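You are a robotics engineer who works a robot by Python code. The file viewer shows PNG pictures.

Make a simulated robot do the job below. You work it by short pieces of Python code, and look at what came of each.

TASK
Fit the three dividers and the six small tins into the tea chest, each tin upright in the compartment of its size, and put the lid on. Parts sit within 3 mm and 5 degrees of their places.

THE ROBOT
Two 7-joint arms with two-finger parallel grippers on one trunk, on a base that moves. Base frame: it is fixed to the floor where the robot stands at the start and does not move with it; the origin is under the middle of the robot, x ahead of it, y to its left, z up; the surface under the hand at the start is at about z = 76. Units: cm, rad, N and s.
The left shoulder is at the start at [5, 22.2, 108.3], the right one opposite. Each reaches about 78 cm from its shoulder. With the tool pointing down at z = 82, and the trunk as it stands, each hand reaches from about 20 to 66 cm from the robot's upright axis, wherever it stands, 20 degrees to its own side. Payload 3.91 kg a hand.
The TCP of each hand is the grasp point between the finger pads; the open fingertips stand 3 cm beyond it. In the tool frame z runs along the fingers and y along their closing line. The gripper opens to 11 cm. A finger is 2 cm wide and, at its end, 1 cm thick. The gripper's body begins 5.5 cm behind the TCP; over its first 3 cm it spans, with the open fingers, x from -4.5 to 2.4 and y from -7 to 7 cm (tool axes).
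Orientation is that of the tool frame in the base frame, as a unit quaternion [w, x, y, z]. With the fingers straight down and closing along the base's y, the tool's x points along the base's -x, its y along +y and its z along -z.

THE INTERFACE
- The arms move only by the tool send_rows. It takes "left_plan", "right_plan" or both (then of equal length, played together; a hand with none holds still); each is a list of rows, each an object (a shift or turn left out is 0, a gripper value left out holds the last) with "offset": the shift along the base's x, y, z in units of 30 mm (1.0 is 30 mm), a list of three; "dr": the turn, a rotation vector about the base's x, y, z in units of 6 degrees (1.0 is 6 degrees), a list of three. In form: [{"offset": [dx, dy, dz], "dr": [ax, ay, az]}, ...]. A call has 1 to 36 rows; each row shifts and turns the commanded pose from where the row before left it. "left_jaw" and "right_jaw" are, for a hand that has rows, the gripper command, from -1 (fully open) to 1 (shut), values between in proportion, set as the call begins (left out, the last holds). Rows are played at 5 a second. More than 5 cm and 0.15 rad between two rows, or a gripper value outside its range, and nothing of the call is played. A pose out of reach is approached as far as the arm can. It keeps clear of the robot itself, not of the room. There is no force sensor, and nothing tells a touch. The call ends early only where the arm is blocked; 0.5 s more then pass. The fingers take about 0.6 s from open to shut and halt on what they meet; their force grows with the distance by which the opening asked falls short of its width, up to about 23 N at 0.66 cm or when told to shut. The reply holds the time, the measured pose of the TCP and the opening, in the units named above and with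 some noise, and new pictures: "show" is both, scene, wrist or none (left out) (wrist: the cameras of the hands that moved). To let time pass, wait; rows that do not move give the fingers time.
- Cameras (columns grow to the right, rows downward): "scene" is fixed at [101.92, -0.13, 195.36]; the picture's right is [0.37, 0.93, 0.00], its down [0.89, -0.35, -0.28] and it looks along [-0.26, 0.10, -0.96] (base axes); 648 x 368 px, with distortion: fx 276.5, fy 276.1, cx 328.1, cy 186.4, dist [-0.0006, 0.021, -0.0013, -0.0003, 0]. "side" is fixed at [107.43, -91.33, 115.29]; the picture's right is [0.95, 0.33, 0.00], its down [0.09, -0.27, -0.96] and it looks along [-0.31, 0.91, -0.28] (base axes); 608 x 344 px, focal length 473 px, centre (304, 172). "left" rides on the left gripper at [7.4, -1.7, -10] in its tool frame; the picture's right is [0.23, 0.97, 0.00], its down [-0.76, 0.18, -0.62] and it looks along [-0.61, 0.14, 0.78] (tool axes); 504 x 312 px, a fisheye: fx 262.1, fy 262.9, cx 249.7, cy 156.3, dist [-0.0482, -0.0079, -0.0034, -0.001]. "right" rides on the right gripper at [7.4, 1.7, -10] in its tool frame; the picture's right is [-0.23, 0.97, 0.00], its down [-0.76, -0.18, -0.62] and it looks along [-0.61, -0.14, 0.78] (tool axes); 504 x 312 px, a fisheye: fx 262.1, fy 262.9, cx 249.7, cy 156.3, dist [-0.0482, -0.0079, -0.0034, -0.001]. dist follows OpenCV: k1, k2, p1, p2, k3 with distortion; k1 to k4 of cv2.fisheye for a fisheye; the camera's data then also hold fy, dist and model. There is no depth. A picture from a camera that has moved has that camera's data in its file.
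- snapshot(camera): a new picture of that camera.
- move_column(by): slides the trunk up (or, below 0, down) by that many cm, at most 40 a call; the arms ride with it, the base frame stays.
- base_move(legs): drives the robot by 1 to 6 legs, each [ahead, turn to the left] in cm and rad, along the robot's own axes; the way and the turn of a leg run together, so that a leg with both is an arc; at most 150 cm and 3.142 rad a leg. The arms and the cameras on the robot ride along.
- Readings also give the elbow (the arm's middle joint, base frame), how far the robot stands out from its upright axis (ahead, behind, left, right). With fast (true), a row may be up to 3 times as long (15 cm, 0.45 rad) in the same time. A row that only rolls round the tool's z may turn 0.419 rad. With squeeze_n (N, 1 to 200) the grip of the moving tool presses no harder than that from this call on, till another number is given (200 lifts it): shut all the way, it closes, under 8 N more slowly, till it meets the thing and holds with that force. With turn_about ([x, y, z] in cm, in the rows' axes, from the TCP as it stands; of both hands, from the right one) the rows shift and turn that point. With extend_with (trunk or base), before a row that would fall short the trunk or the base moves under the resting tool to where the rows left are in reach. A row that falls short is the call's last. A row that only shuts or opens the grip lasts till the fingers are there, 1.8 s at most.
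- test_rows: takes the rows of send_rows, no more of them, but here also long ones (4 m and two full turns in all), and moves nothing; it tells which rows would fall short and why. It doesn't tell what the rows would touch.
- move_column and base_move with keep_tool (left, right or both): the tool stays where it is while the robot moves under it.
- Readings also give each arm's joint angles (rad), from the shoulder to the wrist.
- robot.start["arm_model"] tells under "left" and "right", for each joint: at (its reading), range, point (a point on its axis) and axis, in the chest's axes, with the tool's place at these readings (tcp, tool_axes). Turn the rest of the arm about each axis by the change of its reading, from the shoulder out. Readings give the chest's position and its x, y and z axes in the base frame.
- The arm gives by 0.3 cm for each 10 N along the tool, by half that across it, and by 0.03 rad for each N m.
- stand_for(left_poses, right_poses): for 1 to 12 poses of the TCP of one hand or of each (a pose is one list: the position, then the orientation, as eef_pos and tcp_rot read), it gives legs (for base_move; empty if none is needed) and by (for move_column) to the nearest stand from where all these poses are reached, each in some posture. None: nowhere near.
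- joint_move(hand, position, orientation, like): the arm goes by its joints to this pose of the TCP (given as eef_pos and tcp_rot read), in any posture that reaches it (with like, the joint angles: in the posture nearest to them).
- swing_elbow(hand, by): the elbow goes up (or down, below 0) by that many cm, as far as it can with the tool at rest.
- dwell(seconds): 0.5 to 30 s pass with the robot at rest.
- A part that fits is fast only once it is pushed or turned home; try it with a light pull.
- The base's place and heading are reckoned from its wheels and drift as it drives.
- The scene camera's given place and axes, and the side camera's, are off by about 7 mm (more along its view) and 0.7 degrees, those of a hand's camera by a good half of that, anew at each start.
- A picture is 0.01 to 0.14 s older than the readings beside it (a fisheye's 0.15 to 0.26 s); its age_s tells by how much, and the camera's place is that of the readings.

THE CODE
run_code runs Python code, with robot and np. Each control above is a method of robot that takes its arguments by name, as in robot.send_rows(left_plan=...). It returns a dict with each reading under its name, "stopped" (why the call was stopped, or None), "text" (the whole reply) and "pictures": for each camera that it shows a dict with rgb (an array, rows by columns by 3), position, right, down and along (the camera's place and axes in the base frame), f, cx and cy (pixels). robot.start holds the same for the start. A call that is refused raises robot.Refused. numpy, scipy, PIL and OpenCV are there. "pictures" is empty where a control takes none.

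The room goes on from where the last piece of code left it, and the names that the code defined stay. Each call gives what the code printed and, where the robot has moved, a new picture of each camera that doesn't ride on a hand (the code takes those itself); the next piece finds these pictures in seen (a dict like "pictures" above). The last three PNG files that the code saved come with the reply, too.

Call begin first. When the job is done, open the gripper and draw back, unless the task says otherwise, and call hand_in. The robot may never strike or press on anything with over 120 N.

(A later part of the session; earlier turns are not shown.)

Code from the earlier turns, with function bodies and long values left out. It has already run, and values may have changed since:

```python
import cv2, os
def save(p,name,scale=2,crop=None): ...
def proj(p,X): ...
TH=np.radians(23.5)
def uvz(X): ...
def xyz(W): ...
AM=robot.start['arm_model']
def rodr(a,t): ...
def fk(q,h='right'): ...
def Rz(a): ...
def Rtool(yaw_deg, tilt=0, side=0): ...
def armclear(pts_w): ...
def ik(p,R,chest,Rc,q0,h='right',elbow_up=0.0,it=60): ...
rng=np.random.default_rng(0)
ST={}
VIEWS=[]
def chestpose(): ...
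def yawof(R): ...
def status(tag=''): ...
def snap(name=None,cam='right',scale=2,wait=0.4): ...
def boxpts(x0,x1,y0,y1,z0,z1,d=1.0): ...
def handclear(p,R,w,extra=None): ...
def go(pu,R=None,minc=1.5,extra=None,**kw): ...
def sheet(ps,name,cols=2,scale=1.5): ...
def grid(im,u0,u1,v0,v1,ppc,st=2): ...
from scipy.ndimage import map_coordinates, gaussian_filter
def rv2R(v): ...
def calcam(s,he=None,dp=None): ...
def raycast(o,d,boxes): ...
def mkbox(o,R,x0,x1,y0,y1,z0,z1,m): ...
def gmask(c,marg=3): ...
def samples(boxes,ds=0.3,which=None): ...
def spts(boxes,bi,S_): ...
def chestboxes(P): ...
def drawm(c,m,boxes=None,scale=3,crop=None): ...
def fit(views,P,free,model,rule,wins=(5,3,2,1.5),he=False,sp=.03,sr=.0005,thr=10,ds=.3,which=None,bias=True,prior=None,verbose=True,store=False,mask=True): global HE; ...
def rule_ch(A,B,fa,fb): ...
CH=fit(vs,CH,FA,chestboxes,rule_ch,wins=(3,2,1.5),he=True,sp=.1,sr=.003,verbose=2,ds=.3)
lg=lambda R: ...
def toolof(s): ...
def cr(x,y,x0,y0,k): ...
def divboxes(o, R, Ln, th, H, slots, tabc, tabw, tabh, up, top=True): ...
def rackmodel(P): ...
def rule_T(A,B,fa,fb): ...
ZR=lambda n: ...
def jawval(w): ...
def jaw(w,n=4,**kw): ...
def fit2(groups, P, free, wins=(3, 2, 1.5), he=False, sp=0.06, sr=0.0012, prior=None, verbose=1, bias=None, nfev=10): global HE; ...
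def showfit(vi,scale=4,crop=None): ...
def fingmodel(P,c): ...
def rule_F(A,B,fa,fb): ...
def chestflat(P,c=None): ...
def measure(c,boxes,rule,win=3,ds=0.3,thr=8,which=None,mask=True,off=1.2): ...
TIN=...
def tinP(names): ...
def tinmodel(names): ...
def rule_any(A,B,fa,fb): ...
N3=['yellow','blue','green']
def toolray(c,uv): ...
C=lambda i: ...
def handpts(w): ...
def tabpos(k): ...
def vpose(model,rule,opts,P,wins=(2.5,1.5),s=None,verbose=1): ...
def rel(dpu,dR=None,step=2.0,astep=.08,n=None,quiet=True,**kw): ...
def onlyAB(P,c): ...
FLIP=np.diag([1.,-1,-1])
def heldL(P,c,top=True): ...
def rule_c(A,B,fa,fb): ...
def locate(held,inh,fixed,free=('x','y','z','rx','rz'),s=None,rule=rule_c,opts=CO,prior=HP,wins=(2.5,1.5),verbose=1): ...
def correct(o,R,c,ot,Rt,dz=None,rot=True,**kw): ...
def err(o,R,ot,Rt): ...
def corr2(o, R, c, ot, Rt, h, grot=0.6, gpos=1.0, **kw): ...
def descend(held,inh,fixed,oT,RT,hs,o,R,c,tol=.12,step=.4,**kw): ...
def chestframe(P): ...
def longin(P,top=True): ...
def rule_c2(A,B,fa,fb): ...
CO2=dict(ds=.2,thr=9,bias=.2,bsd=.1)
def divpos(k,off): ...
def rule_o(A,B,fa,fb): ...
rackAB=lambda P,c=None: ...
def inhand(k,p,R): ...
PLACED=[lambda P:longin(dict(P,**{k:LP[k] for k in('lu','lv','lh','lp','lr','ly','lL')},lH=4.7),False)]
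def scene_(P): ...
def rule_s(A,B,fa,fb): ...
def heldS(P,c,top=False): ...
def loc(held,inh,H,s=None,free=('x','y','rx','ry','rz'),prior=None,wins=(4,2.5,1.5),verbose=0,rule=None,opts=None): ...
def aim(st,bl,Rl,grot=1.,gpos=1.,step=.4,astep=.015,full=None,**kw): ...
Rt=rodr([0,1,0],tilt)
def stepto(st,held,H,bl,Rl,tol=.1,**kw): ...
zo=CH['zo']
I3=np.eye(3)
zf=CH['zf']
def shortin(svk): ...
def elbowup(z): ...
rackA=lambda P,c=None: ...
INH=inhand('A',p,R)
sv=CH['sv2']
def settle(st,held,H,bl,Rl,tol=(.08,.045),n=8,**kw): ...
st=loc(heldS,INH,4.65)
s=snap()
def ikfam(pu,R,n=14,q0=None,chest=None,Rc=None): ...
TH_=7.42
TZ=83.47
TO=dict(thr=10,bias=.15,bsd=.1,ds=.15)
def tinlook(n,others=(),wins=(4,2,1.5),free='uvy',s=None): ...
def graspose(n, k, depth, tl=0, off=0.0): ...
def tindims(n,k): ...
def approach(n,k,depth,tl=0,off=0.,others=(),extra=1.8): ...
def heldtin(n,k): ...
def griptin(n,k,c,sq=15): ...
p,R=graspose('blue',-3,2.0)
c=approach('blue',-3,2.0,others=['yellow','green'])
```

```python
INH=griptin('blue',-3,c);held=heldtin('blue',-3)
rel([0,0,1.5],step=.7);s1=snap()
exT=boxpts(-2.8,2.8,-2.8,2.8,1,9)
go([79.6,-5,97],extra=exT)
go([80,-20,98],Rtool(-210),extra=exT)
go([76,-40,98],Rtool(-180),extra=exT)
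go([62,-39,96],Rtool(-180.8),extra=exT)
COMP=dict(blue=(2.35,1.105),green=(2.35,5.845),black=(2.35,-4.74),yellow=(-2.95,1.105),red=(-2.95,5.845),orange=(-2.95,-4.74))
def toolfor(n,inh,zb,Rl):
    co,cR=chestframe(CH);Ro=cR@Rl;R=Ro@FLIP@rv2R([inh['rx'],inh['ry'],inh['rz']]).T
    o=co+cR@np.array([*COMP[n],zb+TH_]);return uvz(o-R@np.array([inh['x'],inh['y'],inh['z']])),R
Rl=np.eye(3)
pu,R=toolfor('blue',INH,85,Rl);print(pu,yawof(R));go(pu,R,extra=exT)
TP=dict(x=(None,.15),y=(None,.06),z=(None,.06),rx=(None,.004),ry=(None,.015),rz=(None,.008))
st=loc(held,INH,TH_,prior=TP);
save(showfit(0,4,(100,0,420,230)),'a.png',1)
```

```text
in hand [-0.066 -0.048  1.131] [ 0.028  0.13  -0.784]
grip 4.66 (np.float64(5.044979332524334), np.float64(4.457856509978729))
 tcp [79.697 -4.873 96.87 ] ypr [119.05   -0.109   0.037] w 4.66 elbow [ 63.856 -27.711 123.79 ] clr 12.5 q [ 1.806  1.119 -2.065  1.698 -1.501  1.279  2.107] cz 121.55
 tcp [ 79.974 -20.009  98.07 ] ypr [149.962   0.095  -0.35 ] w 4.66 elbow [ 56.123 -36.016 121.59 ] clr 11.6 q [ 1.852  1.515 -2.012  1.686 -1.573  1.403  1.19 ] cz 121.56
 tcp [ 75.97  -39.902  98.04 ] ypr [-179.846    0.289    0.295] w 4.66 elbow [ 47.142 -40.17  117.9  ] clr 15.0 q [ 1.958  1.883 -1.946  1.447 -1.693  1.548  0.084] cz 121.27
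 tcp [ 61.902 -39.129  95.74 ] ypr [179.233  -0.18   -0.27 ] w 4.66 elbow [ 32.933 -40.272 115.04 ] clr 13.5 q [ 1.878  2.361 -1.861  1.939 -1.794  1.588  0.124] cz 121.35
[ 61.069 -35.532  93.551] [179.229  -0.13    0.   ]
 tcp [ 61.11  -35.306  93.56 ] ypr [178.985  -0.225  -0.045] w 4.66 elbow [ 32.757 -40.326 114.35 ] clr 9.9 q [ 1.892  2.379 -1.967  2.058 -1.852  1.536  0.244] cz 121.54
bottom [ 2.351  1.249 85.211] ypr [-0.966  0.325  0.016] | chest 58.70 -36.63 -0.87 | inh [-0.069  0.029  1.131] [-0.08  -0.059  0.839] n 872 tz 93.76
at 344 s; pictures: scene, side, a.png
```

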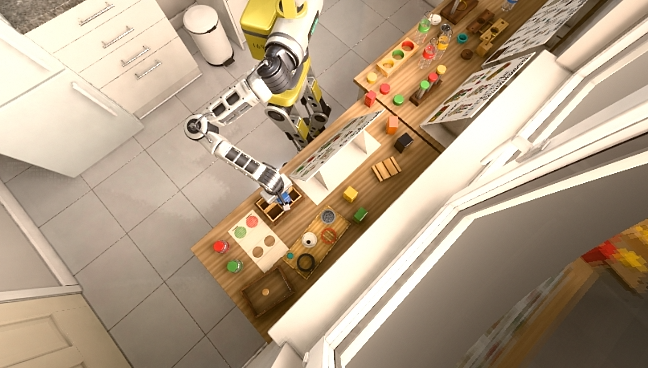

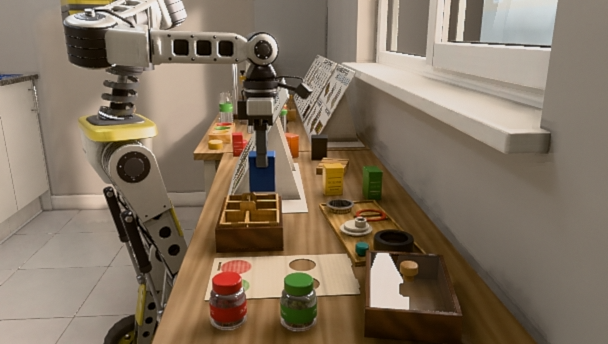

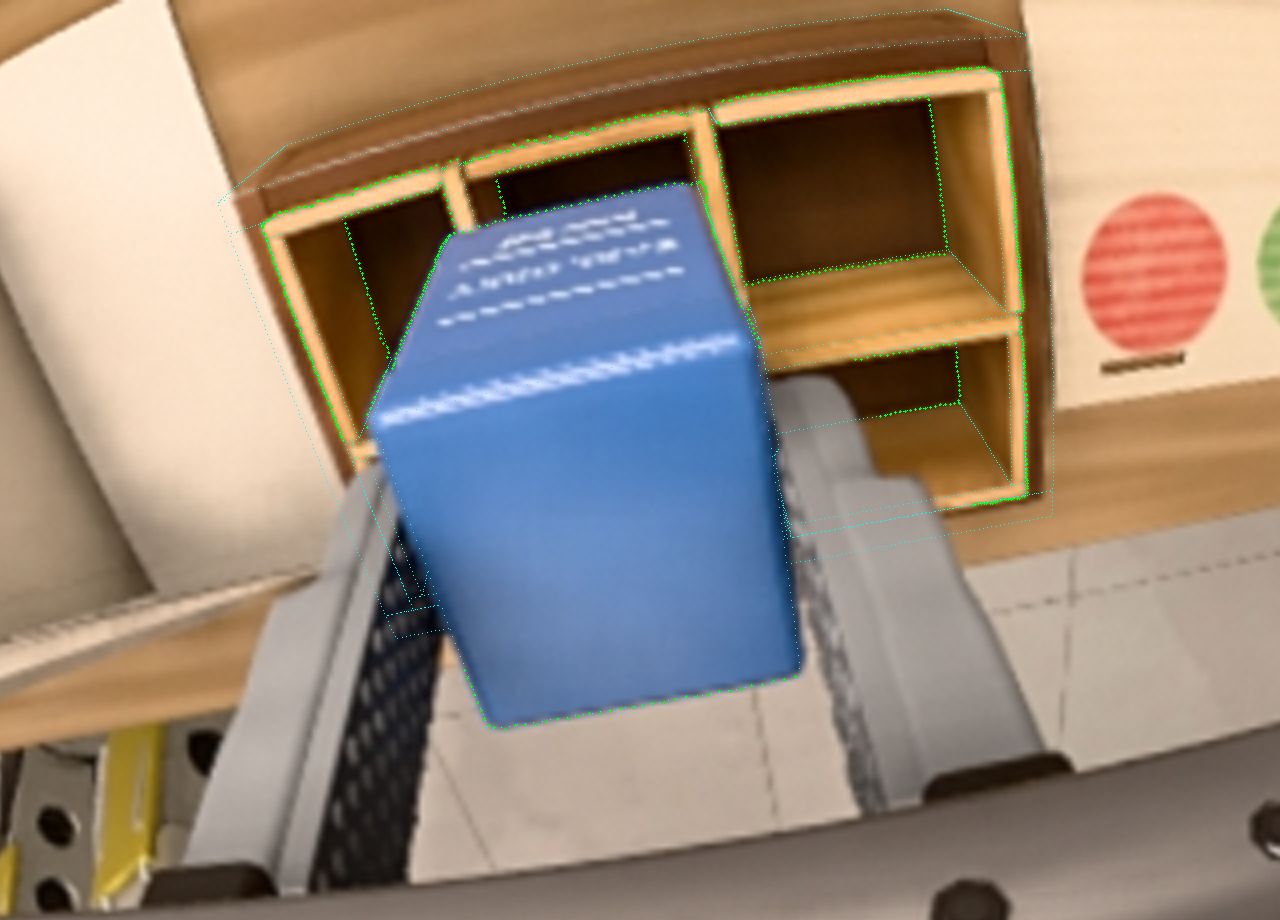

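```python
save(VIEWS[25],'a.png',8,(190,40,360,200))
save(robot.snapshot(camera='side')['pictures']['side'],'b.png',9,(230,135,400,215))
def rbox(o,R,a,b,z0,z1,r,m,lid=0.,lh=1.3):
    a,b=a/2,b/2;q=.29*r
    L=[mkbox(o,R,-a,a,-b+r,b-r,z0+r,z1-r,m),mkbox(o,R,-a+r,a-r,-b,b,z0+r,z1-r,m),mkbox(o,R,-a+r,a-r,-b+r,b-r,z0,z1,m),mkbox(o,R,-a+q,a-q,-b+q,b-q,z0+q,z1-q,m)]
    return L
def tinmodel2(names):
    def f(P,c=None):
        L=[]
        for n in names:
            o=xyz([P[n+'_u'],P[n+'_v'],0]);R=Rz(TH+P[n+'_y'])
            L+=rbox(o,R,P[n+'_a']-2*P['lid'],P[n+'_b']-2*P['lid'],P['t0'],P['tz']-.5,P['r0'],n)+rbox(o,R,P[n+'_a'],P[n+'_b'],P['tz']-1.4,P['tz'],P['r'],n)
        return L
    return f
P=tinP(N3);P.update(tz=83.5,t0=76.05,r=.2,r0=.2,lid=.02,blue_u=79.59,blue_v=-4.81,blue_y=.517)
for n in N3: P[n+'_a']+=.1;P[n+'_b']+=.1
P=fit2([([VIEWS[i] for i in(21,22,23,24,25,31,32)],tinmodel2(N3),rule_any,dict(thr=10,bias=.15,bsd=.1))],P,list(P),wins=(2.5,1.5,1.2),prior=dict(r=(.2,.2),r0=(.2,.2),lid=(0,.1),t0=(76.07,.05)))
PT2=P
```

```text
win 1.2 [(1723, 0.161)] bias [0.117]
yellow_u=78.304(0.025) yellow_v=-12.746(0.026) yellow_y=0.082(0.003) yellow_a=4.624(0.020) yellow_b=4.048(0.020) blue_u=79.593(0.024) blue_v=-4.815(0.024) blue_y=0.520(0.002) blue_a=4.609(0.018) blue_b=5.242(0.018) green_u=87.573(0.028) green_v=-16.488(0.031) green_y=0.078(0.004) green_a=3.593(0.021) green_b=5.252(0.030) tz=83.498(0.040) t0=76.070(0.043) r=0.226(0.029) r0=0.158(0.031) lid=0.050(0.010)
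at 344 s; pictures: a.png, b.png
```

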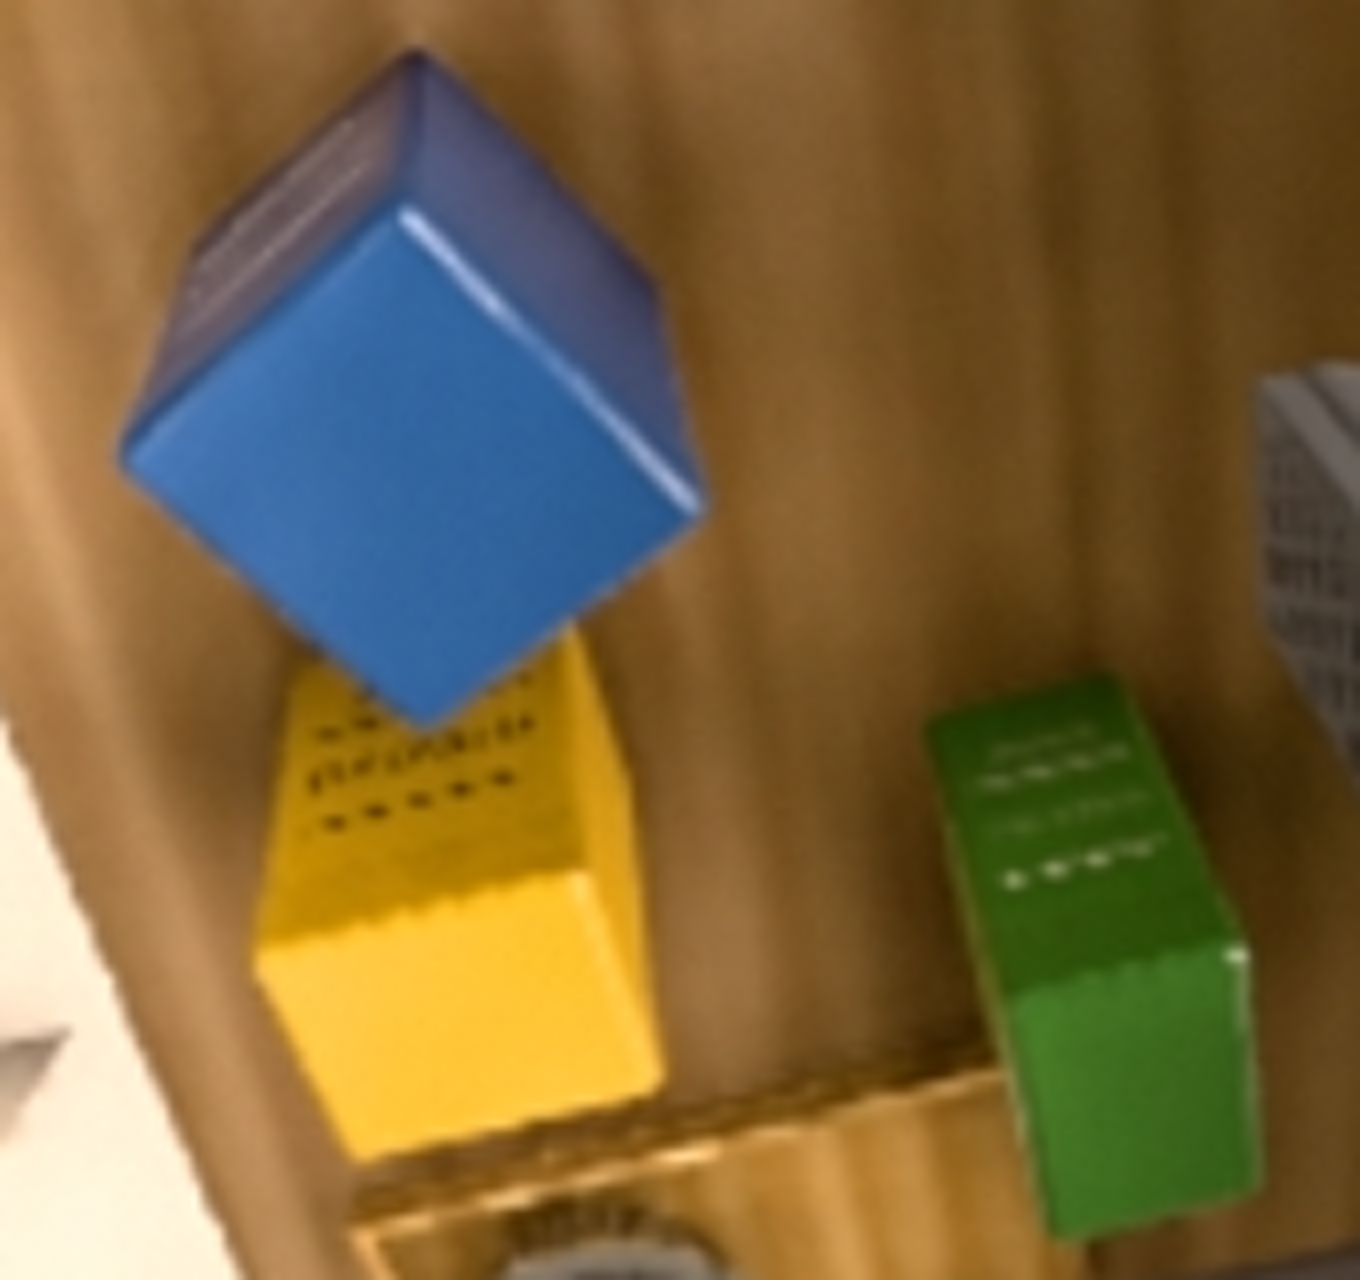

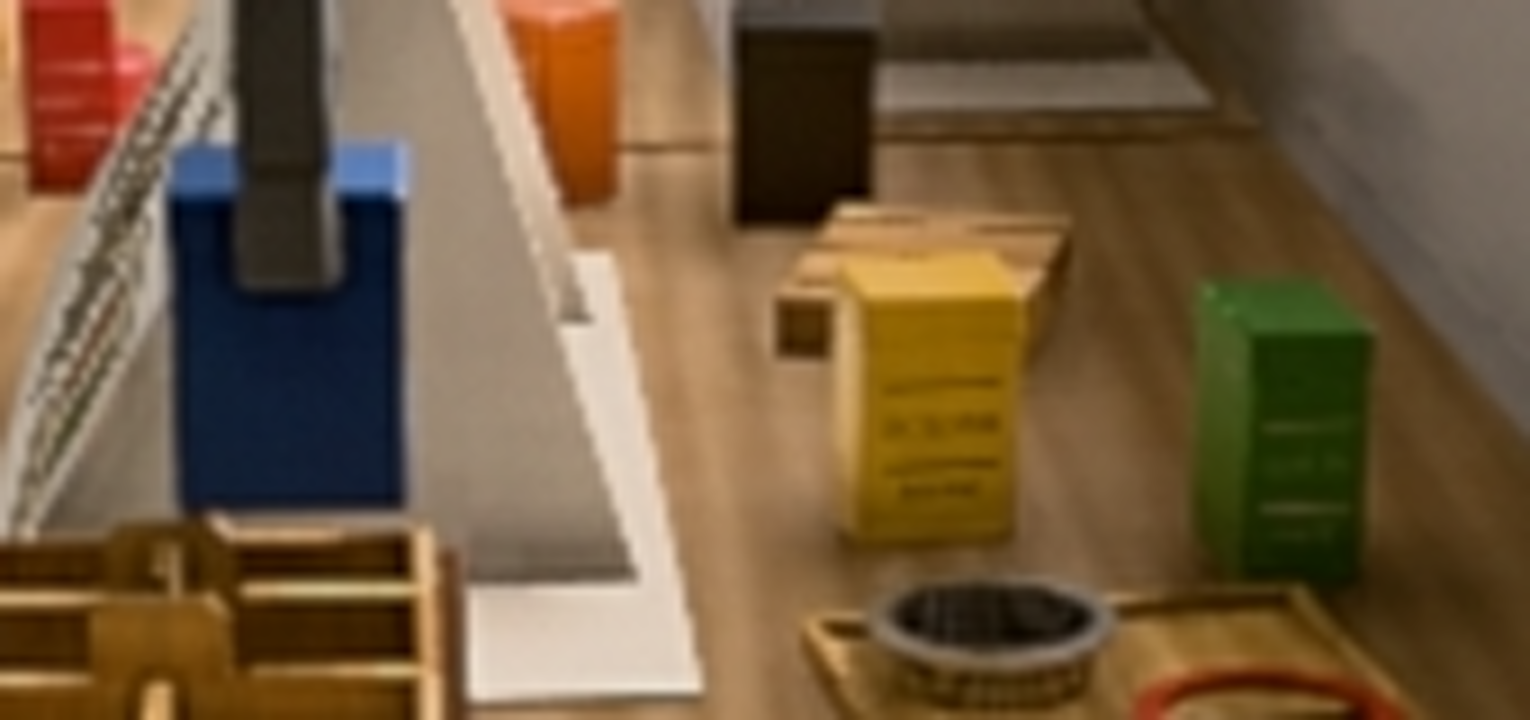

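```python
for n,(a,b) in dict(yellow=(4.63,4.05),blue=(4.63,5.25),green=(3.57,5.25),black=(5.25,5.73),orange=(4.05,5.73),red=(3.57,4.05)).items(): TIN[n].update(a=a,b=b)
TZ=83.5;TH_=7.43
def tinboxes(o,R,a,b,m):
    return rbox(o,R,a-.1,b-.1,-TH_,-.5,.16,m)+rbox(o,R,a,b,-1.4,0,.22,m)
def tinmodel(names):
    return lambda P,c=None:[x for n in names for x in tinboxes(xyz([P[n+'_u'],P[n+'_v'],P['tz']]),Rz(TH+P[n+'_y']),P[n+'_a'],P[n+'_b'],n)]
def heldtin(n,k):
    dx,dy=tindims(n,k)
    def f(P,c):
        o=c['toolp']+c['toolR']@np.array([P['x'],P['y'],P['z']]);R=c['toolR']@rv2R([P['rx'],P['ry'],P['rz']])@FLIP
        return tinboxes(o,R,dx,dy,n)
    return f
DI=dict(lu=.03,lv=-.03,lr=0.,ly=0.,d1=0.,r1=0.,y1=0.,d2=0.,r2=0.,y2=0.,lh=0.,h1=0.,h2=0.)
def alldiv(P):
    o,R=chestframe(P);Q=dict(DI);Q.update({k:P[k] for k in DI if k in P})
    L=divboxes(o+R@np.array([P['su']+Q['lu'],Q['lv'],P['zt']+Q['lh']]),R@rodr([0,1,0],Q['lr'])@Rz(-np.pi/2+Q['ly']),16.1,.4,4.7,[-3.75,1.54],-1.15,3.0,1.8,True,False)
    for i in '12': L+=divboxes(o+R@np.array([0,P['sv'+i]+Q['d'+i],P['zt']+Q['h'+i]]),R@rodr([1,0,0],Q['r'+i])@Rz(Q['y'+i]),10.83,.4,4.7,[-.6],-.6,3.2,1.8,False,False)
    return L
PLACED=[alldiv]
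ids=[s['id'] for s in VIEWS if abs(s['w']-11)<.1 and s['id']>60];print(ids)
P=dict(CH);P.update(DI)
pr={k:(0,.08) for k in('lu','d1','d2','lh','h1','h2')};pr.update({k:(0,.015) for k in('lr','ly','r1','r2','y1','y2')})
P=fit2([([VIEWS[ids[-1]]],lambda P,c:scene_(P),rule_s,dict(CO2,ds=.12))],P,['cu','cv','yaw']+list(pr),wins=(2.5,1.5),prior=pr)
DI.update({k:P[k] for k in DI});save(showfit(0,4,(100,0,420,200)),'b.png',1)
held=heldtin('blue',-3)
st=loc(held,INH,TH_,prior=TP,s=VIEWS[-1]);INH.update({k:st['P'][k] for k in('x','y','rx','ry','rz')})
save(showfit(0,4,(100,0,420,230)),'a.png',1)
```

```text
[61, 62, 113]
win 1.5 [(1473, 0.174)] bias [0.203]
cu=58.652(0.061) cv=-36.526(0.061) yaw=-0.014(0.001) lu=-0.032(0.029) d1=0.043(0.021) d2=0.058(0.010) lh=0.059(0.053) h1=0.054(0.055) h2=0.031(0.053) lr=0.002(0.003) ly=-0.001(0.002) r1=0.000(0.004) r2=0.018(0.006) y1=-0.002(0.004) y2=-0.003(0.002)
bottom [ 2.341  1.277 85.203] ypr [-0.894  0.12  -0.075] | chest 58.70 -36.65 -0.92 | inh [-0.104  0.007  1.131] [-0.126  0.153  0.81 ] n 878 tz 93.76
at 344 s; pictures: b.png, a.png
```

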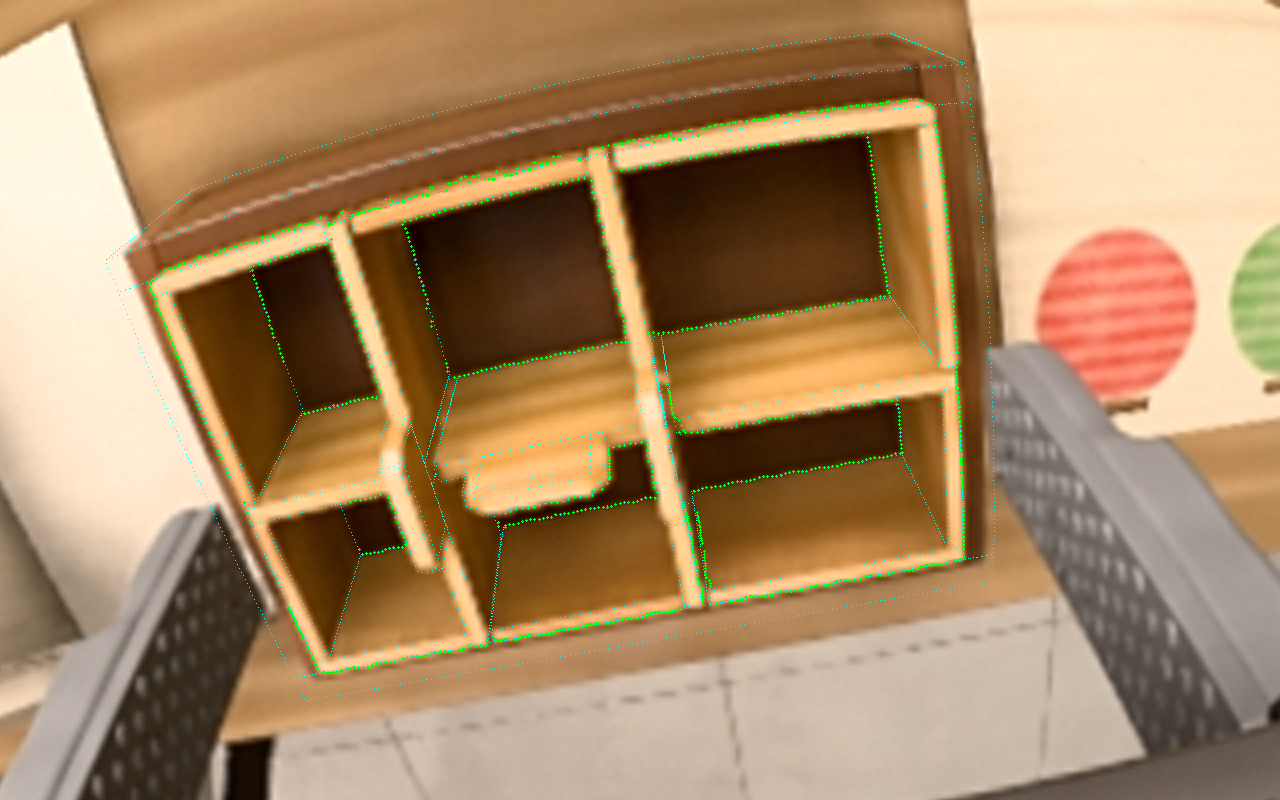

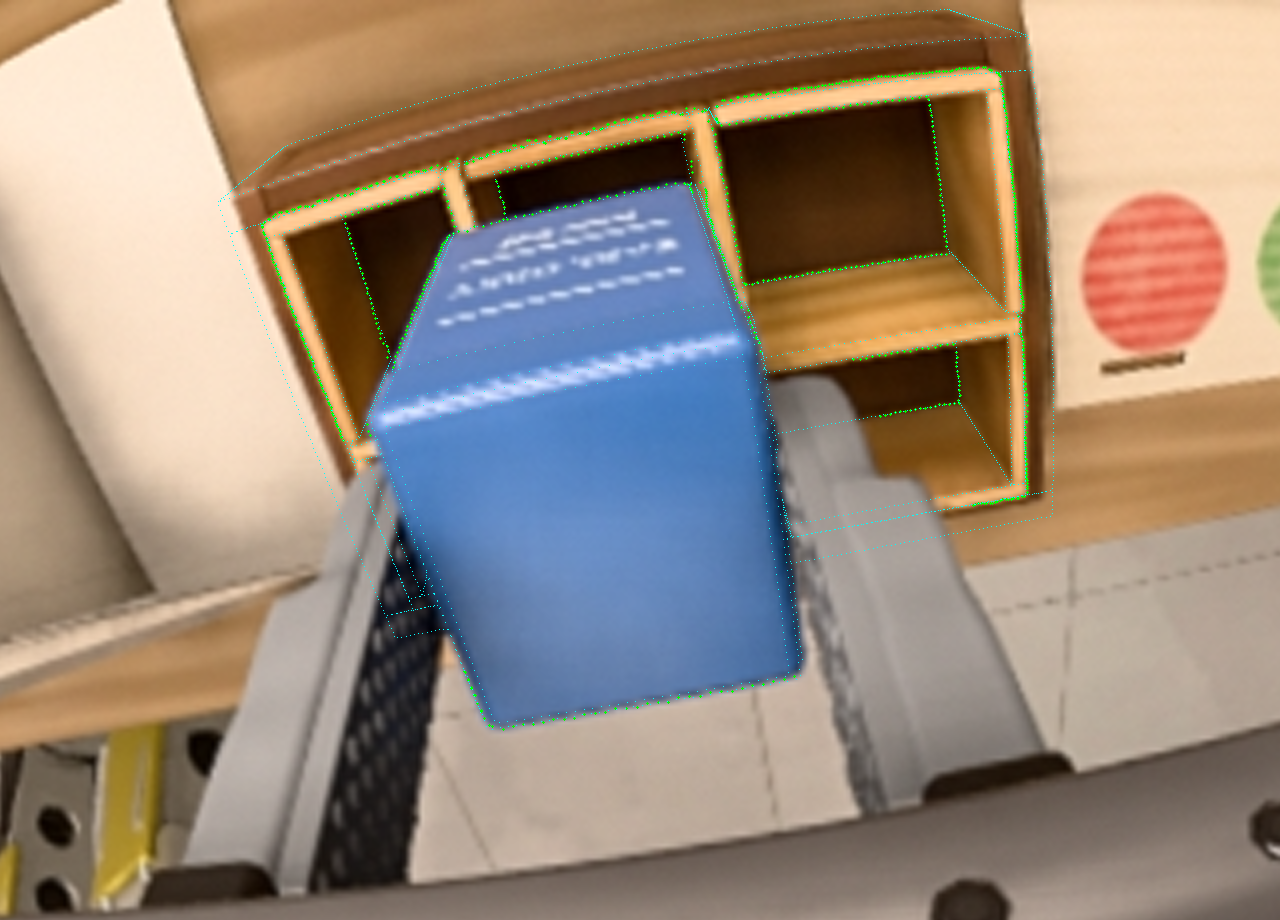

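```python
INH['rz']=np.radians(.5)
TP2=dict(x=(None,.04),y=(None,.03),rx=(None,.003),ry=(None,.008),rz=(None,.003))
def target(n):
    x,y=COMP[n];x+=DI['lu']/2
    y+={5.845:DI['d1']/2,1.105:(DI['d1']+DI['d2'])/2,-4.74:DI['d2']/2}[y];return x,y
def lower(st,n,held,Rl,hs,tol=.13):
    x,y=target(n)
    for z in hs:
        z0=st['bl'][2]
        aim(st,[x,y,z],Rl,grot=.2,gpos=.5,step=.25 if z0-z<1.2 else .5);st=loc(held,INH,TH_,prior=TP2)
        if st['bl'][2]-z>tol or abs(st['P']['ry']-INH['ry'])>.012:
            save(showfit(0,4,(100,0,420,230)),'a.png',1);lower.st=st;raise Exception('LAG')
    return st
def align(st,n,held,Rl,z=84.1):
    x,y=target(n);aim(st,[x,y,z],Rl,grot=.9,step=.6);st=loc(held,INH,TH_,prior=TP2)
    return settle(st,held,TH_,[x,y,z],Rl,tol=(.06,.06),prior=TP2)
st=loc(held,INH,TH_,prior=TP2,s=VIEWS[-1])
st=align(st,'blue',held,Rl)
st=lower(st,'blue',held,Rl,[83.25,82.2,81.45,80.7,78.8,77.45])
status();save(showfit(0,4,(100,0,420,230)),'a.png',1)
```

```text
bottom [ 2.342  1.27  85.202] ypr [-0.758  0.121 -0.131] | chest 58.70 -36.65 -0.92 | inh [-0.103  0.007  1.131] [-0.181  0.152  0.675] n 876 tz 93.76
bottom [ 2.339  1.079 84.094] ypr [ 0.138 -0.075 -0.438] | chest 58.70 -36.54 -0.88 | inh [-0.096  0.001  1.131] [-0.186  0.056  0.605] n 846 tz 92.65
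bottom [ 2.307  1.078 84.073] ypr [ 0.193 -0.088 -0.404] | chest 58.73 -36.52 -0.94 | inh [-0.096  0.001  1.131] [-0.167  0.035  0.611] n 847 tz 92.63
bottom [ 2.426  1.151 84.175] ypr [ 0.128 -0.152 -0.571] | chest 58.70 -36.54 -0.87 | inh [-0.095  0.002  1.131] [-0.244  0.063  0.64 ] n 849 tz 92.74
bottom [ 2.389  1.141 84.03 ] ypr [ 0.162 -0.165 -0.584] | chest 58.66 -36.66 -0.95 | inh [-0.093  0.003  1.131] [-0.235  0.046  0.64 ] n 847 tz 92.59
bottom [ 2.321  1.175 83.246] ypr [ 0.041  0.25  -0.123] | chest 58.73 -36.60 -0.66 | inh [-0.091  0.002  1.131] [-0.199  0.04   0.604] n 850 tz 91.81
bottom [ 2.222  1.17  82.172] ypr [ 0.168  0.192 -0.15 ] | chest 58.73 -36.59 -0.76 | inh [-0.083  0.004  1.131] [-0.114  0.04   0.503] n 799 tz 90.73
bottom [ 2.352  1.147 81.456] ypr [ 0.094 -0.65  -0.267] | chest 58.80 -36.68 -0.81 | inh [-0.11  -0.002  1.131] [-0.188  0.958  0.57 ] n 775 tz 90.02
Traceback (most recent call last):
  File "code58", line 20, in <module>
    st=lower(st,'blue',held,Rl,[83.25,82.2,81.45,80.7,78.8,77.45])
  File "code58", line 13, in lower
    save(showfit(0,4,(100,0,420,230)),'a.png',1);lower.st=st;raise Exception('LAG')
                                                             ^^^^^^^^^^^^^^^^^^^^^^
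Exception: LAG
at 353 s; pictures: scene, side, a.png
```

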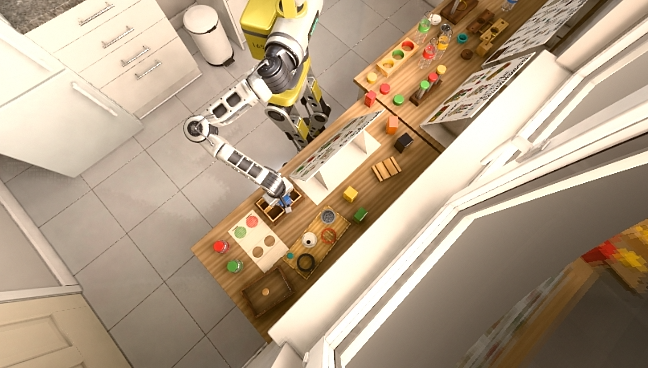

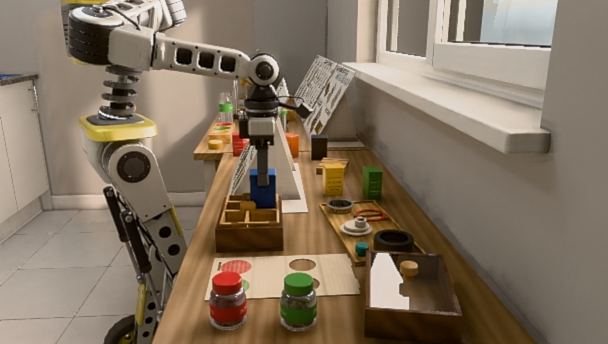

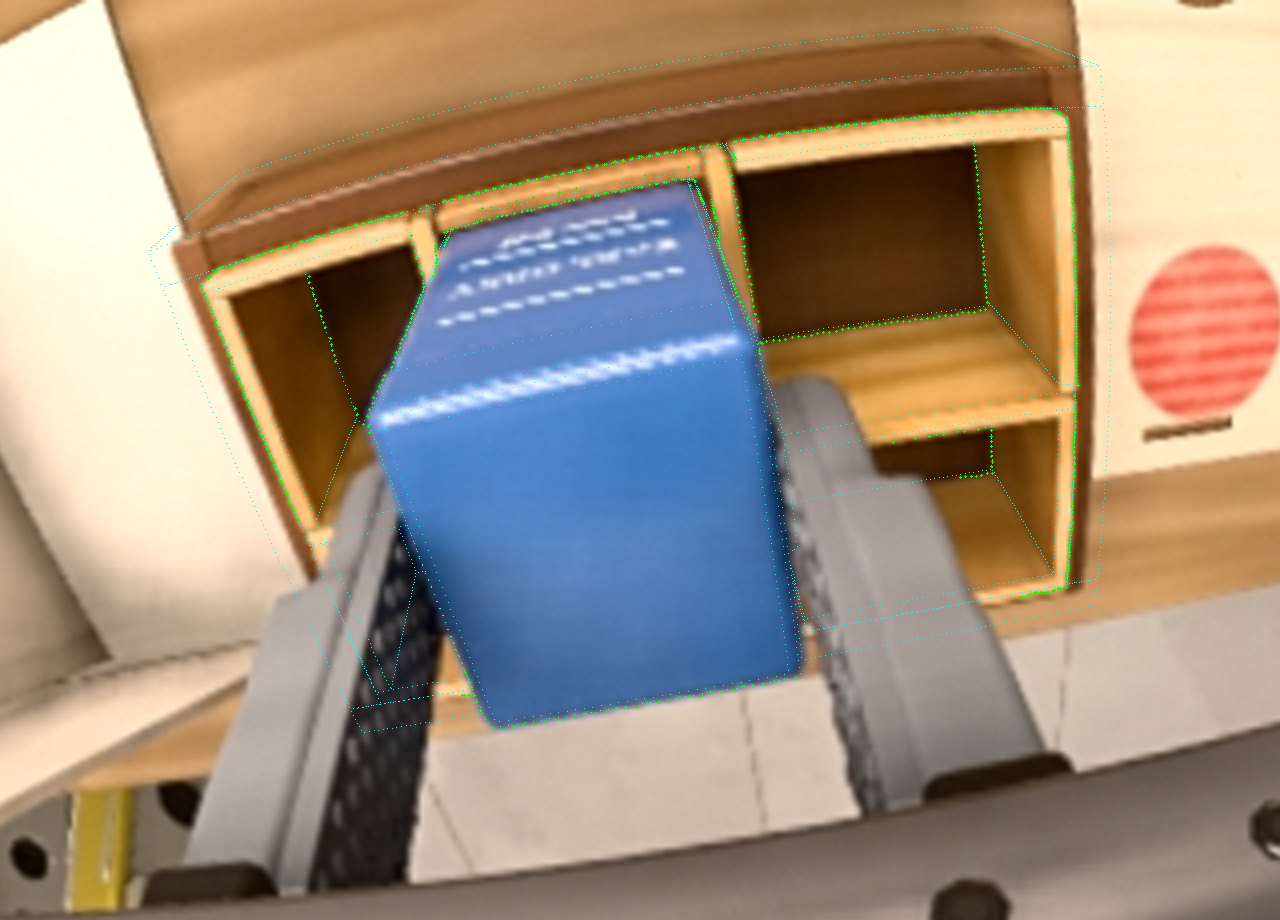

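```python
def slip(s0,s1,held):
    c=calcam(s0);bx=held(INH,c);o,R,h,_=bx[0]
    P=np.array([[h[0],y,z] for y in(-h[1]+.2,h[1]-.2) for z in(-h[2]+1,h[2]+.3)])@R.T+o
    uv=proj(c,P);m=np.zeros((312,504),np.uint8);cv2.fillConvexPoly(m,cv2.convexHull(uv.astype(np.int32)),1)
    f=lambda s:(lambda g:gaussian_filter(g,.7)-gaussian_filter(g,3))(cv2.cvtColor(s['rgb'],cv2.COLOR_RGB2GRAY).astype(np.float32))
    a,b=f(s0),f(s1);m=cv2.erode(m,np.ones((5,5),np.uint8))>0;yy,xx=np.where(m);best=[]
    for dy in np.arange(-3,3.01,.25):
        v=map_coordinates(b,[yy+dy,xx],order=1);best.append((np.corrcoef(a[m],v)[0,1],dy))
    return max(best)
def lower(st,n,held,Rl,hs,tol=.13):
    x,y=target(n);s0=VIEWS[-1]
    for z in hs:
        z0=st['bl'][2]
        aim(st,[x,y,z],Rl,grot=.2,gpos=.5,step=.25 if z0-z<1.2 else .5);st=loc(held,INH,TH_,free=())
        sl=slip(s0,VIEWS[-1],held);print('    slip',np.array(sl))
        if st['bl'][2]-z>tol or (abs(sl[1])>1.1 and sl[0]>.5):
            save(showfit(0,4,(100,0,420,230)),'a.png',1);lower.st=st;raise Exception('LAG')
    return st
INH.update(x=-.093,y=.003,rx=np.radians(-.18),ry=np.radians(.05),rz=np.radians(.55))
print(slip(VIEWS[-4],VIEWS[-1],held))
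st=loc(held,INH,TH_,free=(),s=VIEWS[-1])
st=lower(st,'blue',held,Rl,[80.9,80,78.5,77.45])
status();save(showfit(0,4,(100,0,420,230)),'a.png',1)
```

```text
(np.float64(0.97885702720482), np.float64(0.0))
bottom [ 2.259  1.142 81.466] ypr [ 0.109  0.261 -0.253] | chest 58.79 -36.68 -0.80 | inh [-0.093  0.003  1.131] [-0.18  0.05  0.55] n 778 tz 90.03
bottom [ 2.235  1.187 80.92 ] ypr [-0.086 -0.053 -0.161] | chest 58.75 -36.58 -0.79 | inh [-0.093  0.003  1.131] [-0.18  0.05  0.55] n 794 tz 89.48
    slip [0.97 0.  ]
bottom [ 2.229  1.135 80.016] ypr [-0.228 -0.001 -0.232] | chest 58.75 -36.66 -0.56 | inh [-0.093  0.003  1.131] [-0.18  0.05  0.55] n 753 tz 88.58
    slip [0.902 0.   ]
bottom [ 2.393  1.142 78.454] ypr [-0.326  0.245 -0.257] | chest 58.76 -36.63 -0.48 | inh [-0.093  0.003  1.131] [-0.18  0.05  0.55] n 781 tz 87.01
    slip [0.68 0.25]
bottom [ 2.395  1.198 77.478] ypr [-0.304  0.168 -0.139] | chest 58.70 -36.63 -0.49 | inh [-0.093  0.003  1.131] [-0.18  0.05  0.55] n 743 tz 86.04
    slip [0.322 0.   ]
 tcp [ 61.261 -35.437  86.05 ] ypr [179.682  -0.224  -0.046] w 4.66 elbow [ 33.999 -40.354 114.26 ] clr 6.3 q [ 1.89   2.318 -2.229  1.937 -1.934  1.276  0.25 ] cz 121.35
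at 360 s; pictures: scene, side, a.png
```

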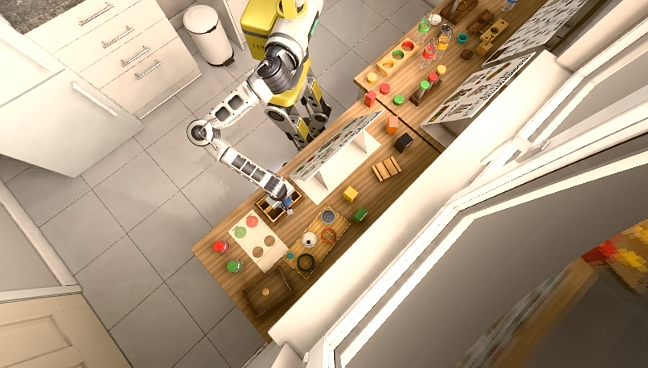

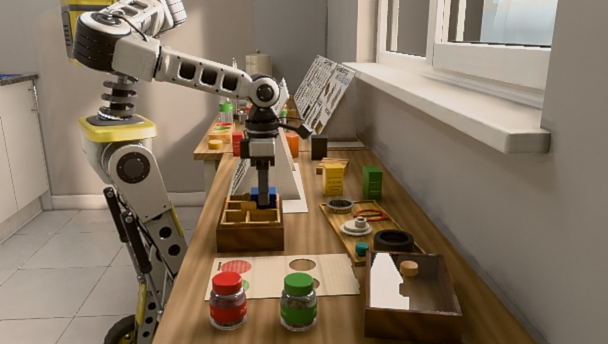

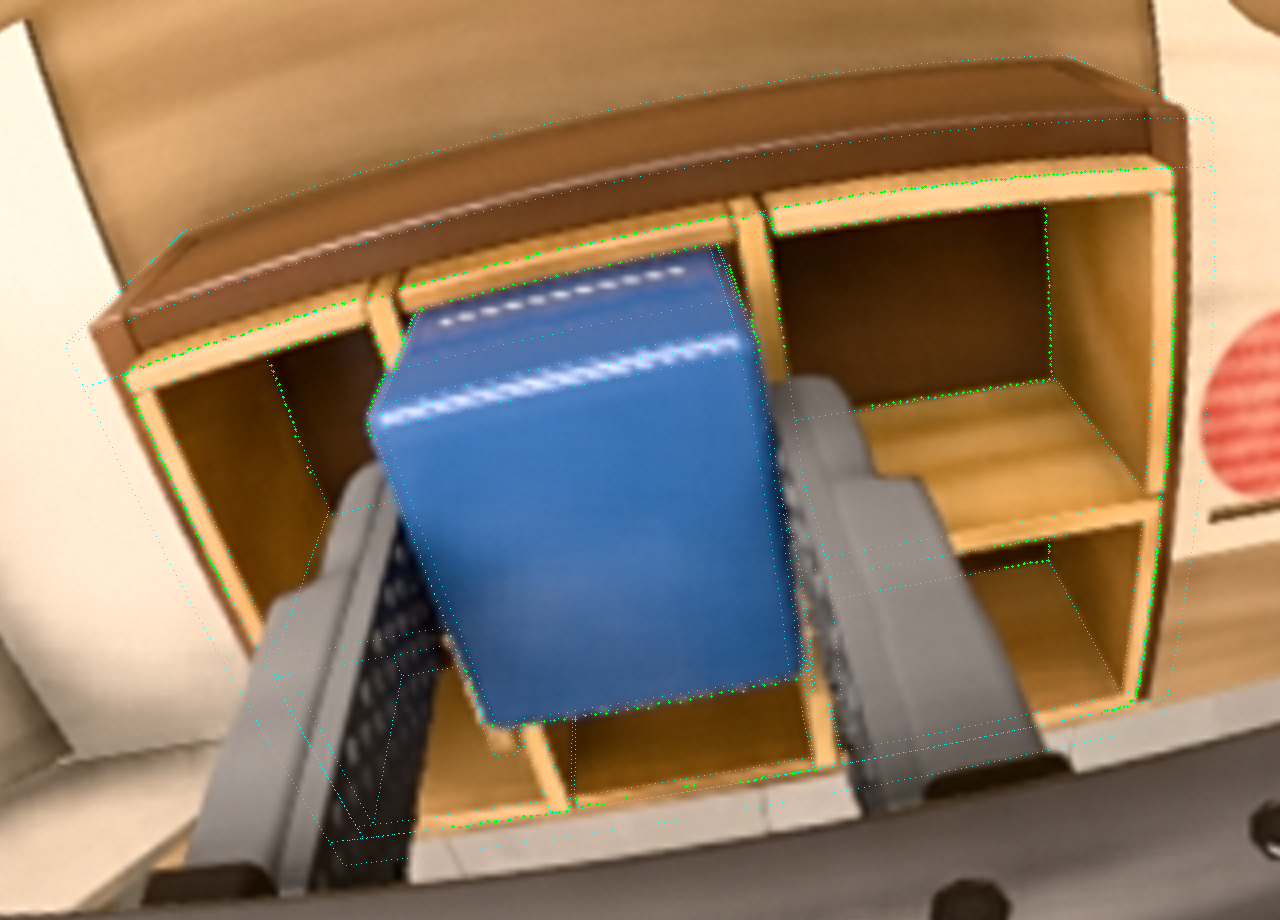

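```python
def placedtin(n):
    a,b=dict(blue=(5.25,4.63),green=(5.25,3.57),black=(5.25,5.73),yellow=(4.05,4.63),red=(4.05,3.57),orange=(4.05,5.73))[n]
    def f(P):
        o,R=chestframe(P);x,y=POS[n][:2];x=P.get(n+'_x',x);y=P.get(n+'_yy',y)
        return tinboxes(o+R@np.array([x,y,77.15+TH_+P.get(n+'_dz',0)]),R@Rz(P.get(n+'_r',POS[n][2])),a,b,n)
    return f
POS={}
def setdown(st,n,held,Rl,z=77.05,opening=1.0):
    x,y=target(n);aim(st,[x,y,z],Rl,grot=0,gpos=.3,step=.15);st=loc(held,INH,TH_,free=())
    POS[n]=[st['bl'][0],st['bl'][1],0.]
    w=ST['right_grip_width'];jaw(w+opening);rel([0,0,3],step=.8);rel([0,0,4],step=2);PLACED.append(placedtin(n));status()
setdown(st,'blue',held,Rl)
go([62,-39,96],Rtool(-180));s=snap('b.png')
jaw(7)
go([76,-40,98],Rtool(-150));go([81,-22,97],Rtool(-70));
p,R=graspose('green',0,1.8,12);go([82,-17,96],Rtool(-10,5));go(uvz(p)+[0,0,7],R);elbowup(121)
c=approach('green',0,1.8,12,others=['yellow'])
print(handclear(c['toolp'],c['toolR'],7))
save(showfit(0,3,(80,0,440,230)),'a.png',1)
```

```text
bottom [ 2.396  1.203 77.106] ypr [-0.296  0.113 -0.136] | chest 58.67 -36.54 -0.55 | inh [-0.093  0.003  1.131] [-0.18  0.05  0.55] n 738 tz 85.67
 tcp [ 61.165 -35.406  92.55 ] ypr [179.817  -0.023   0.112] w 5.65 elbow [ 32.737 -40.623 115.39 ] clr 9.3 q [ 1.834  2.36  -1.995  2.044 -1.845  1.45   0.244] cz 121.53
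 tcp [ 61.937 -39.122  96.07 ] ypr [179.817   0.      0.   ] w 5.65 elbow [ 33.002 -40.564 116.15 ] clr 13.7 q [ 1.801  2.349 -1.834  1.943 -1.754  1.541  0.12 ] cz 121.29
 tcp [ 75.914 -39.856  98.04 ] ypr [-150.165   -0.051   -0.154] w 6.94 elbow [ 47.198 -40.543 118.84 ] clr 15.2 q [ 1.834  1.868 -1.864  1.44  -1.639  1.524 -0.438] cz 121.0
 tcp [ 81.085 -22.019  96.83 ] ypr [-70.168  -0.105   0.045] w 6.94 elbow [ 56.231 -36.02  121.27 ] clr 11.1 q [ 1.686  1.515 -1.873  1.602 -1.574  1.382 -1.332] cz 121.52
 tcp [ 81.819 -16.995  96.04 ] ypr [-9.704 -5.075 -0.037] w 6.94 elbow [ 58.405 -34.555 121.08 ] clr 10.6 q [ 1.613  1.429 -1.826  1.676 -1.662  1.306 -2.21 ] cz 121.52
 tcp [ 87.015 -16.757  91.7  ] ypr [  4.781 -12.116   0.146] w 6.94 elbow [ 60.647 -32.084 120.75 ] clr 8.6 q [ 1.501  1.314 -1.871  1.48  -1.686  1.028 -2.501] cz 121.83
green 87.55 -16.49 4.3 tool [ 86.959 -16.728  91.625] [  4.617 -12.096   0.307] n 137
green 87.64 -16.45 3.2 tool [ 87.032 -16.498  87.645] [  4.352 -11.746  -0.038] n 103
 tcp [ 86.945 -16.541  87.61 ] ypr [  4.44  -11.698  -0.07 ] w 7.05 elbow [ 61.958 -31.073 119.49 ] clr 6.4 q [ 1.408  1.255 -1.892  1.412 -1.686  0.929 -2.484] cz 121.83
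green 87.65 -16.46 3.6 tool [ 87.025 -16.5    84.726] [  3.77  -11.713  -0.021] n 121
 tcp [ 86.928 -16.556  84.72 ] ypr [  3.816 -11.579   0.021] w 7.05 elbow [ 62.421 -29.933 118.63 ] clr 4.9 q [ 1.337  1.208 -1.902  1.349 -1.679  0.85  -2.477] cz 121.83
grasp error in tool axes [-0.018 -0.    -0.09 ] [-0.007  0.287 -0.137]
3.4757713662680487
at 380 s; pictures: scene, side, b.png, a.png
```

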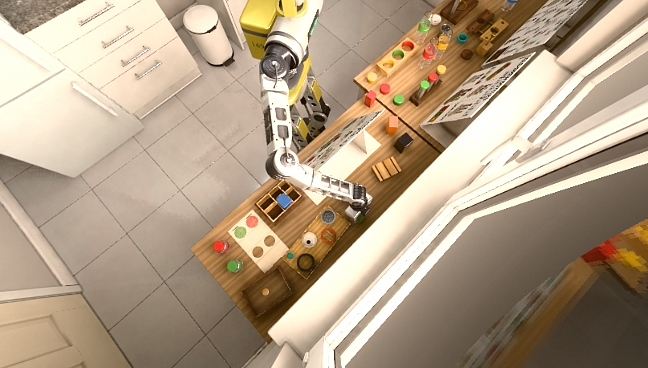

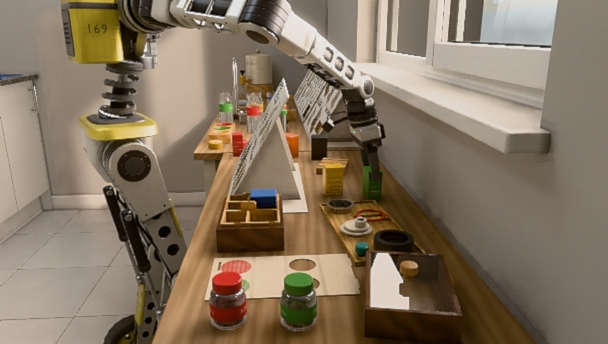

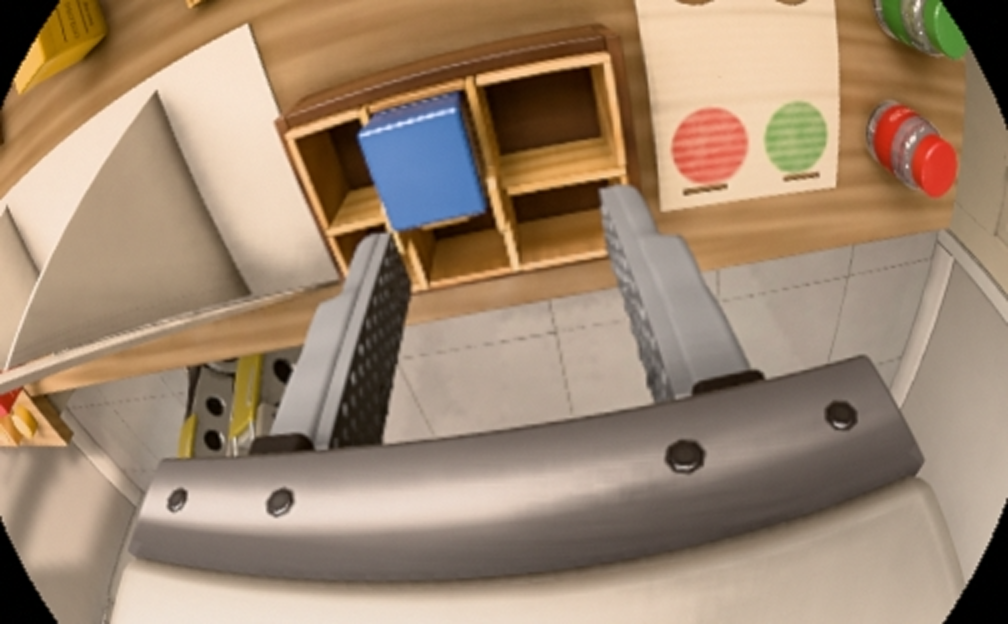

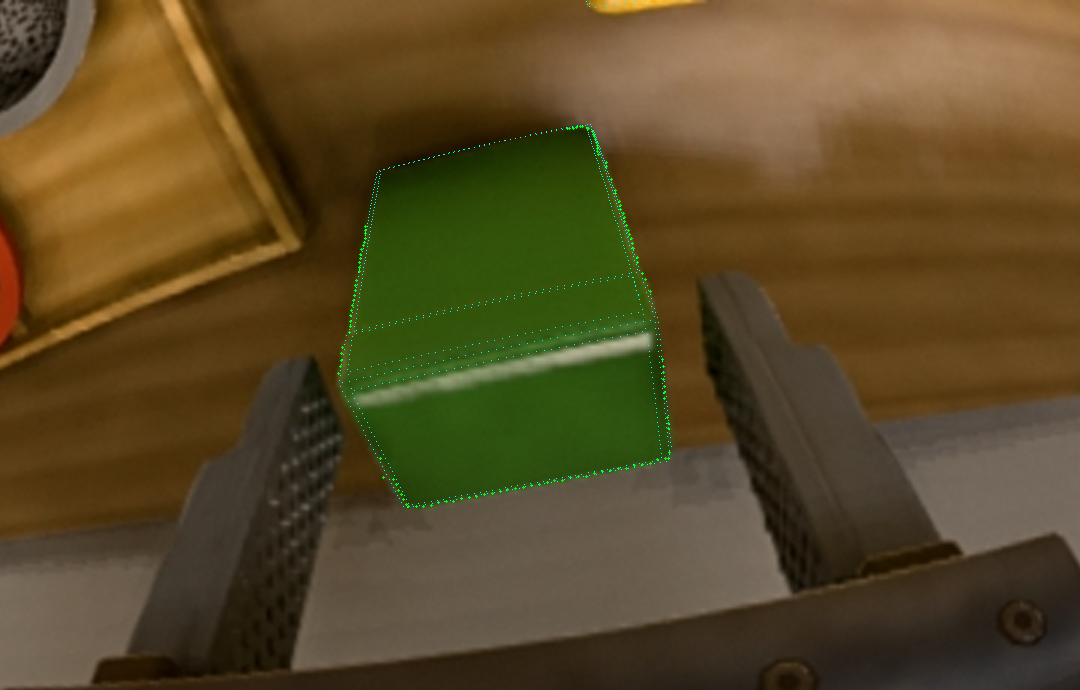

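```python
INH=griptin('green',0,c);held=heldtin('green',0)
rel([0,0,1.5],step=.7)
go([86.5,-16.5,93],extra=exT)
go([81,-20,98],Rtool(-40,12),extra=exT);HV=[snap()]
go([80,-20,98],Rtool(-160,12),extra=exT);HV.append(snap())
go([78,-32,98],Rtool(-265,12),extra=exT);HV.append(snap())
def fitinh(HV,held,inh):
    P=fit2([(HV,held,rule_any,dict(TO,tool=True))],inh,['x','y','z','rx','ry','rz'],wins=(3,2,1.5),prior=dict(x=(None,.15),y=(None,.06),z=(None,.06),rx=(None,.005),ry=(None,.01),rz=(0,.008)))
    return P
INH=fitinh(HV,held,INH)
sheet([showfit(i,3,(140,20,380,200)) for i in range(3)],'b.png',3,.75)
go([73,-40,97],Rtool(-270,12),extra=exT)
go([61.5,-38,96],Rtool(-270.5,12),extra=exT)
Rl=Rz(-np.pi/2)
pu,R=toolfor('green',INH,85.6,Rl);print(pu,yawof(R));pf,_=toolfor('green',INH,77.1,Rl);print('final clearance',handclear(xyz(pf),R,6.5))
go(pu,R,extra=exT)
st=loc(held,INH,TH_,free=())
save(showfit(0,4,(100,0,420,230)),'a.png',1)
```

```text
in hand [-0.363 -0.001  1.327] [-0.007 11.713  0.137]
grip 5.28 (3.57, 5.25)
 tcp [ 86.59  -16.507  93.13 ] ypr [  3.849 -11.812  -0.037] w 5.28 elbow [ 60.177 -32.436 120.7  ] clr 9.2 q [ 1.496  1.337 -1.813  1.524 -1.707  1.091 -2.468] cz 121.83
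 tcp [ 80.88  -20.109  97.86 ] ypr [-40.168 -12.159   0.158] w 5.28 elbow [ 56.307 -35.845 121.47 ] clr 10.9 q [ 1.55   1.515 -1.726  1.791 -1.827  1.384 -1.62 ] cz 121.83
 tcp [ 80.034 -19.697  98.08 ] ypr [-159.912  -12.22    -0.063] w 5.28 elbow [ 59.483 -33.355 121.26 ] clr 12.0 q [ 1.463  1.372 -1.625  1.489 -1.522  1.614  0.265] cz 122.34
 tcp [ 78.1   -32.018  98.15 ] ypr [ 94.665 -11.855  -0.128] w 5.28 elbow [ 50.395 -39.436 121.54 ] clr 14.1 q [ 1.361  1.758 -1.552  1.459 -1.3    1.368  1.648] cz 121.01
win 1.5 [(527, 0.211)] bias [0.428]
x=-0.367(0.017) y=0.032(0.008) z=1.343(0.016) rx=0.001(0.002) ry=0.200(0.003) rz=-0.009(0.003)
 tcp [ 72.815 -39.861  96.94 ] ypr [ 90.218 -11.999  -0.115] w 5.28 elbow [ 44.888 -40.89  122.36 ] clr 17.2 q [ 1.393  1.939 -1.665  1.426 -1.255  1.333  1.489] cz 121.0
 tcp [ 61.568 -38.089  96.03 ] ypr [ 89.465 -11.943   0.06 ] w 5.28 elbow [ 34.497 -40.963 124.56 ] clr 15.6 q [ 1.393  2.297 -1.77   1.854 -1.323  1.22   1.543] cz 121.57
[ 61.129 -31.392  94.273] [ 88.943 -11.463   0.106]
final clearance 1.994319384974686
Traceback (most recent call last):
  File "code61", line 17, in <module>
    go(pu,R,extra=exT)
    ~~^^^^^^^^^^^^^^^^
  File "code13", line 23, in go
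    if c<minc: raise Exception('path clearance %.2f'%c)
               ^^^^^^^^^^^^^^^^^^^^^^^^^^^^^^^^^^^^^^^^
Exception: path clearance 0.81
at 399 s; pictures: scene, side, b.png
```

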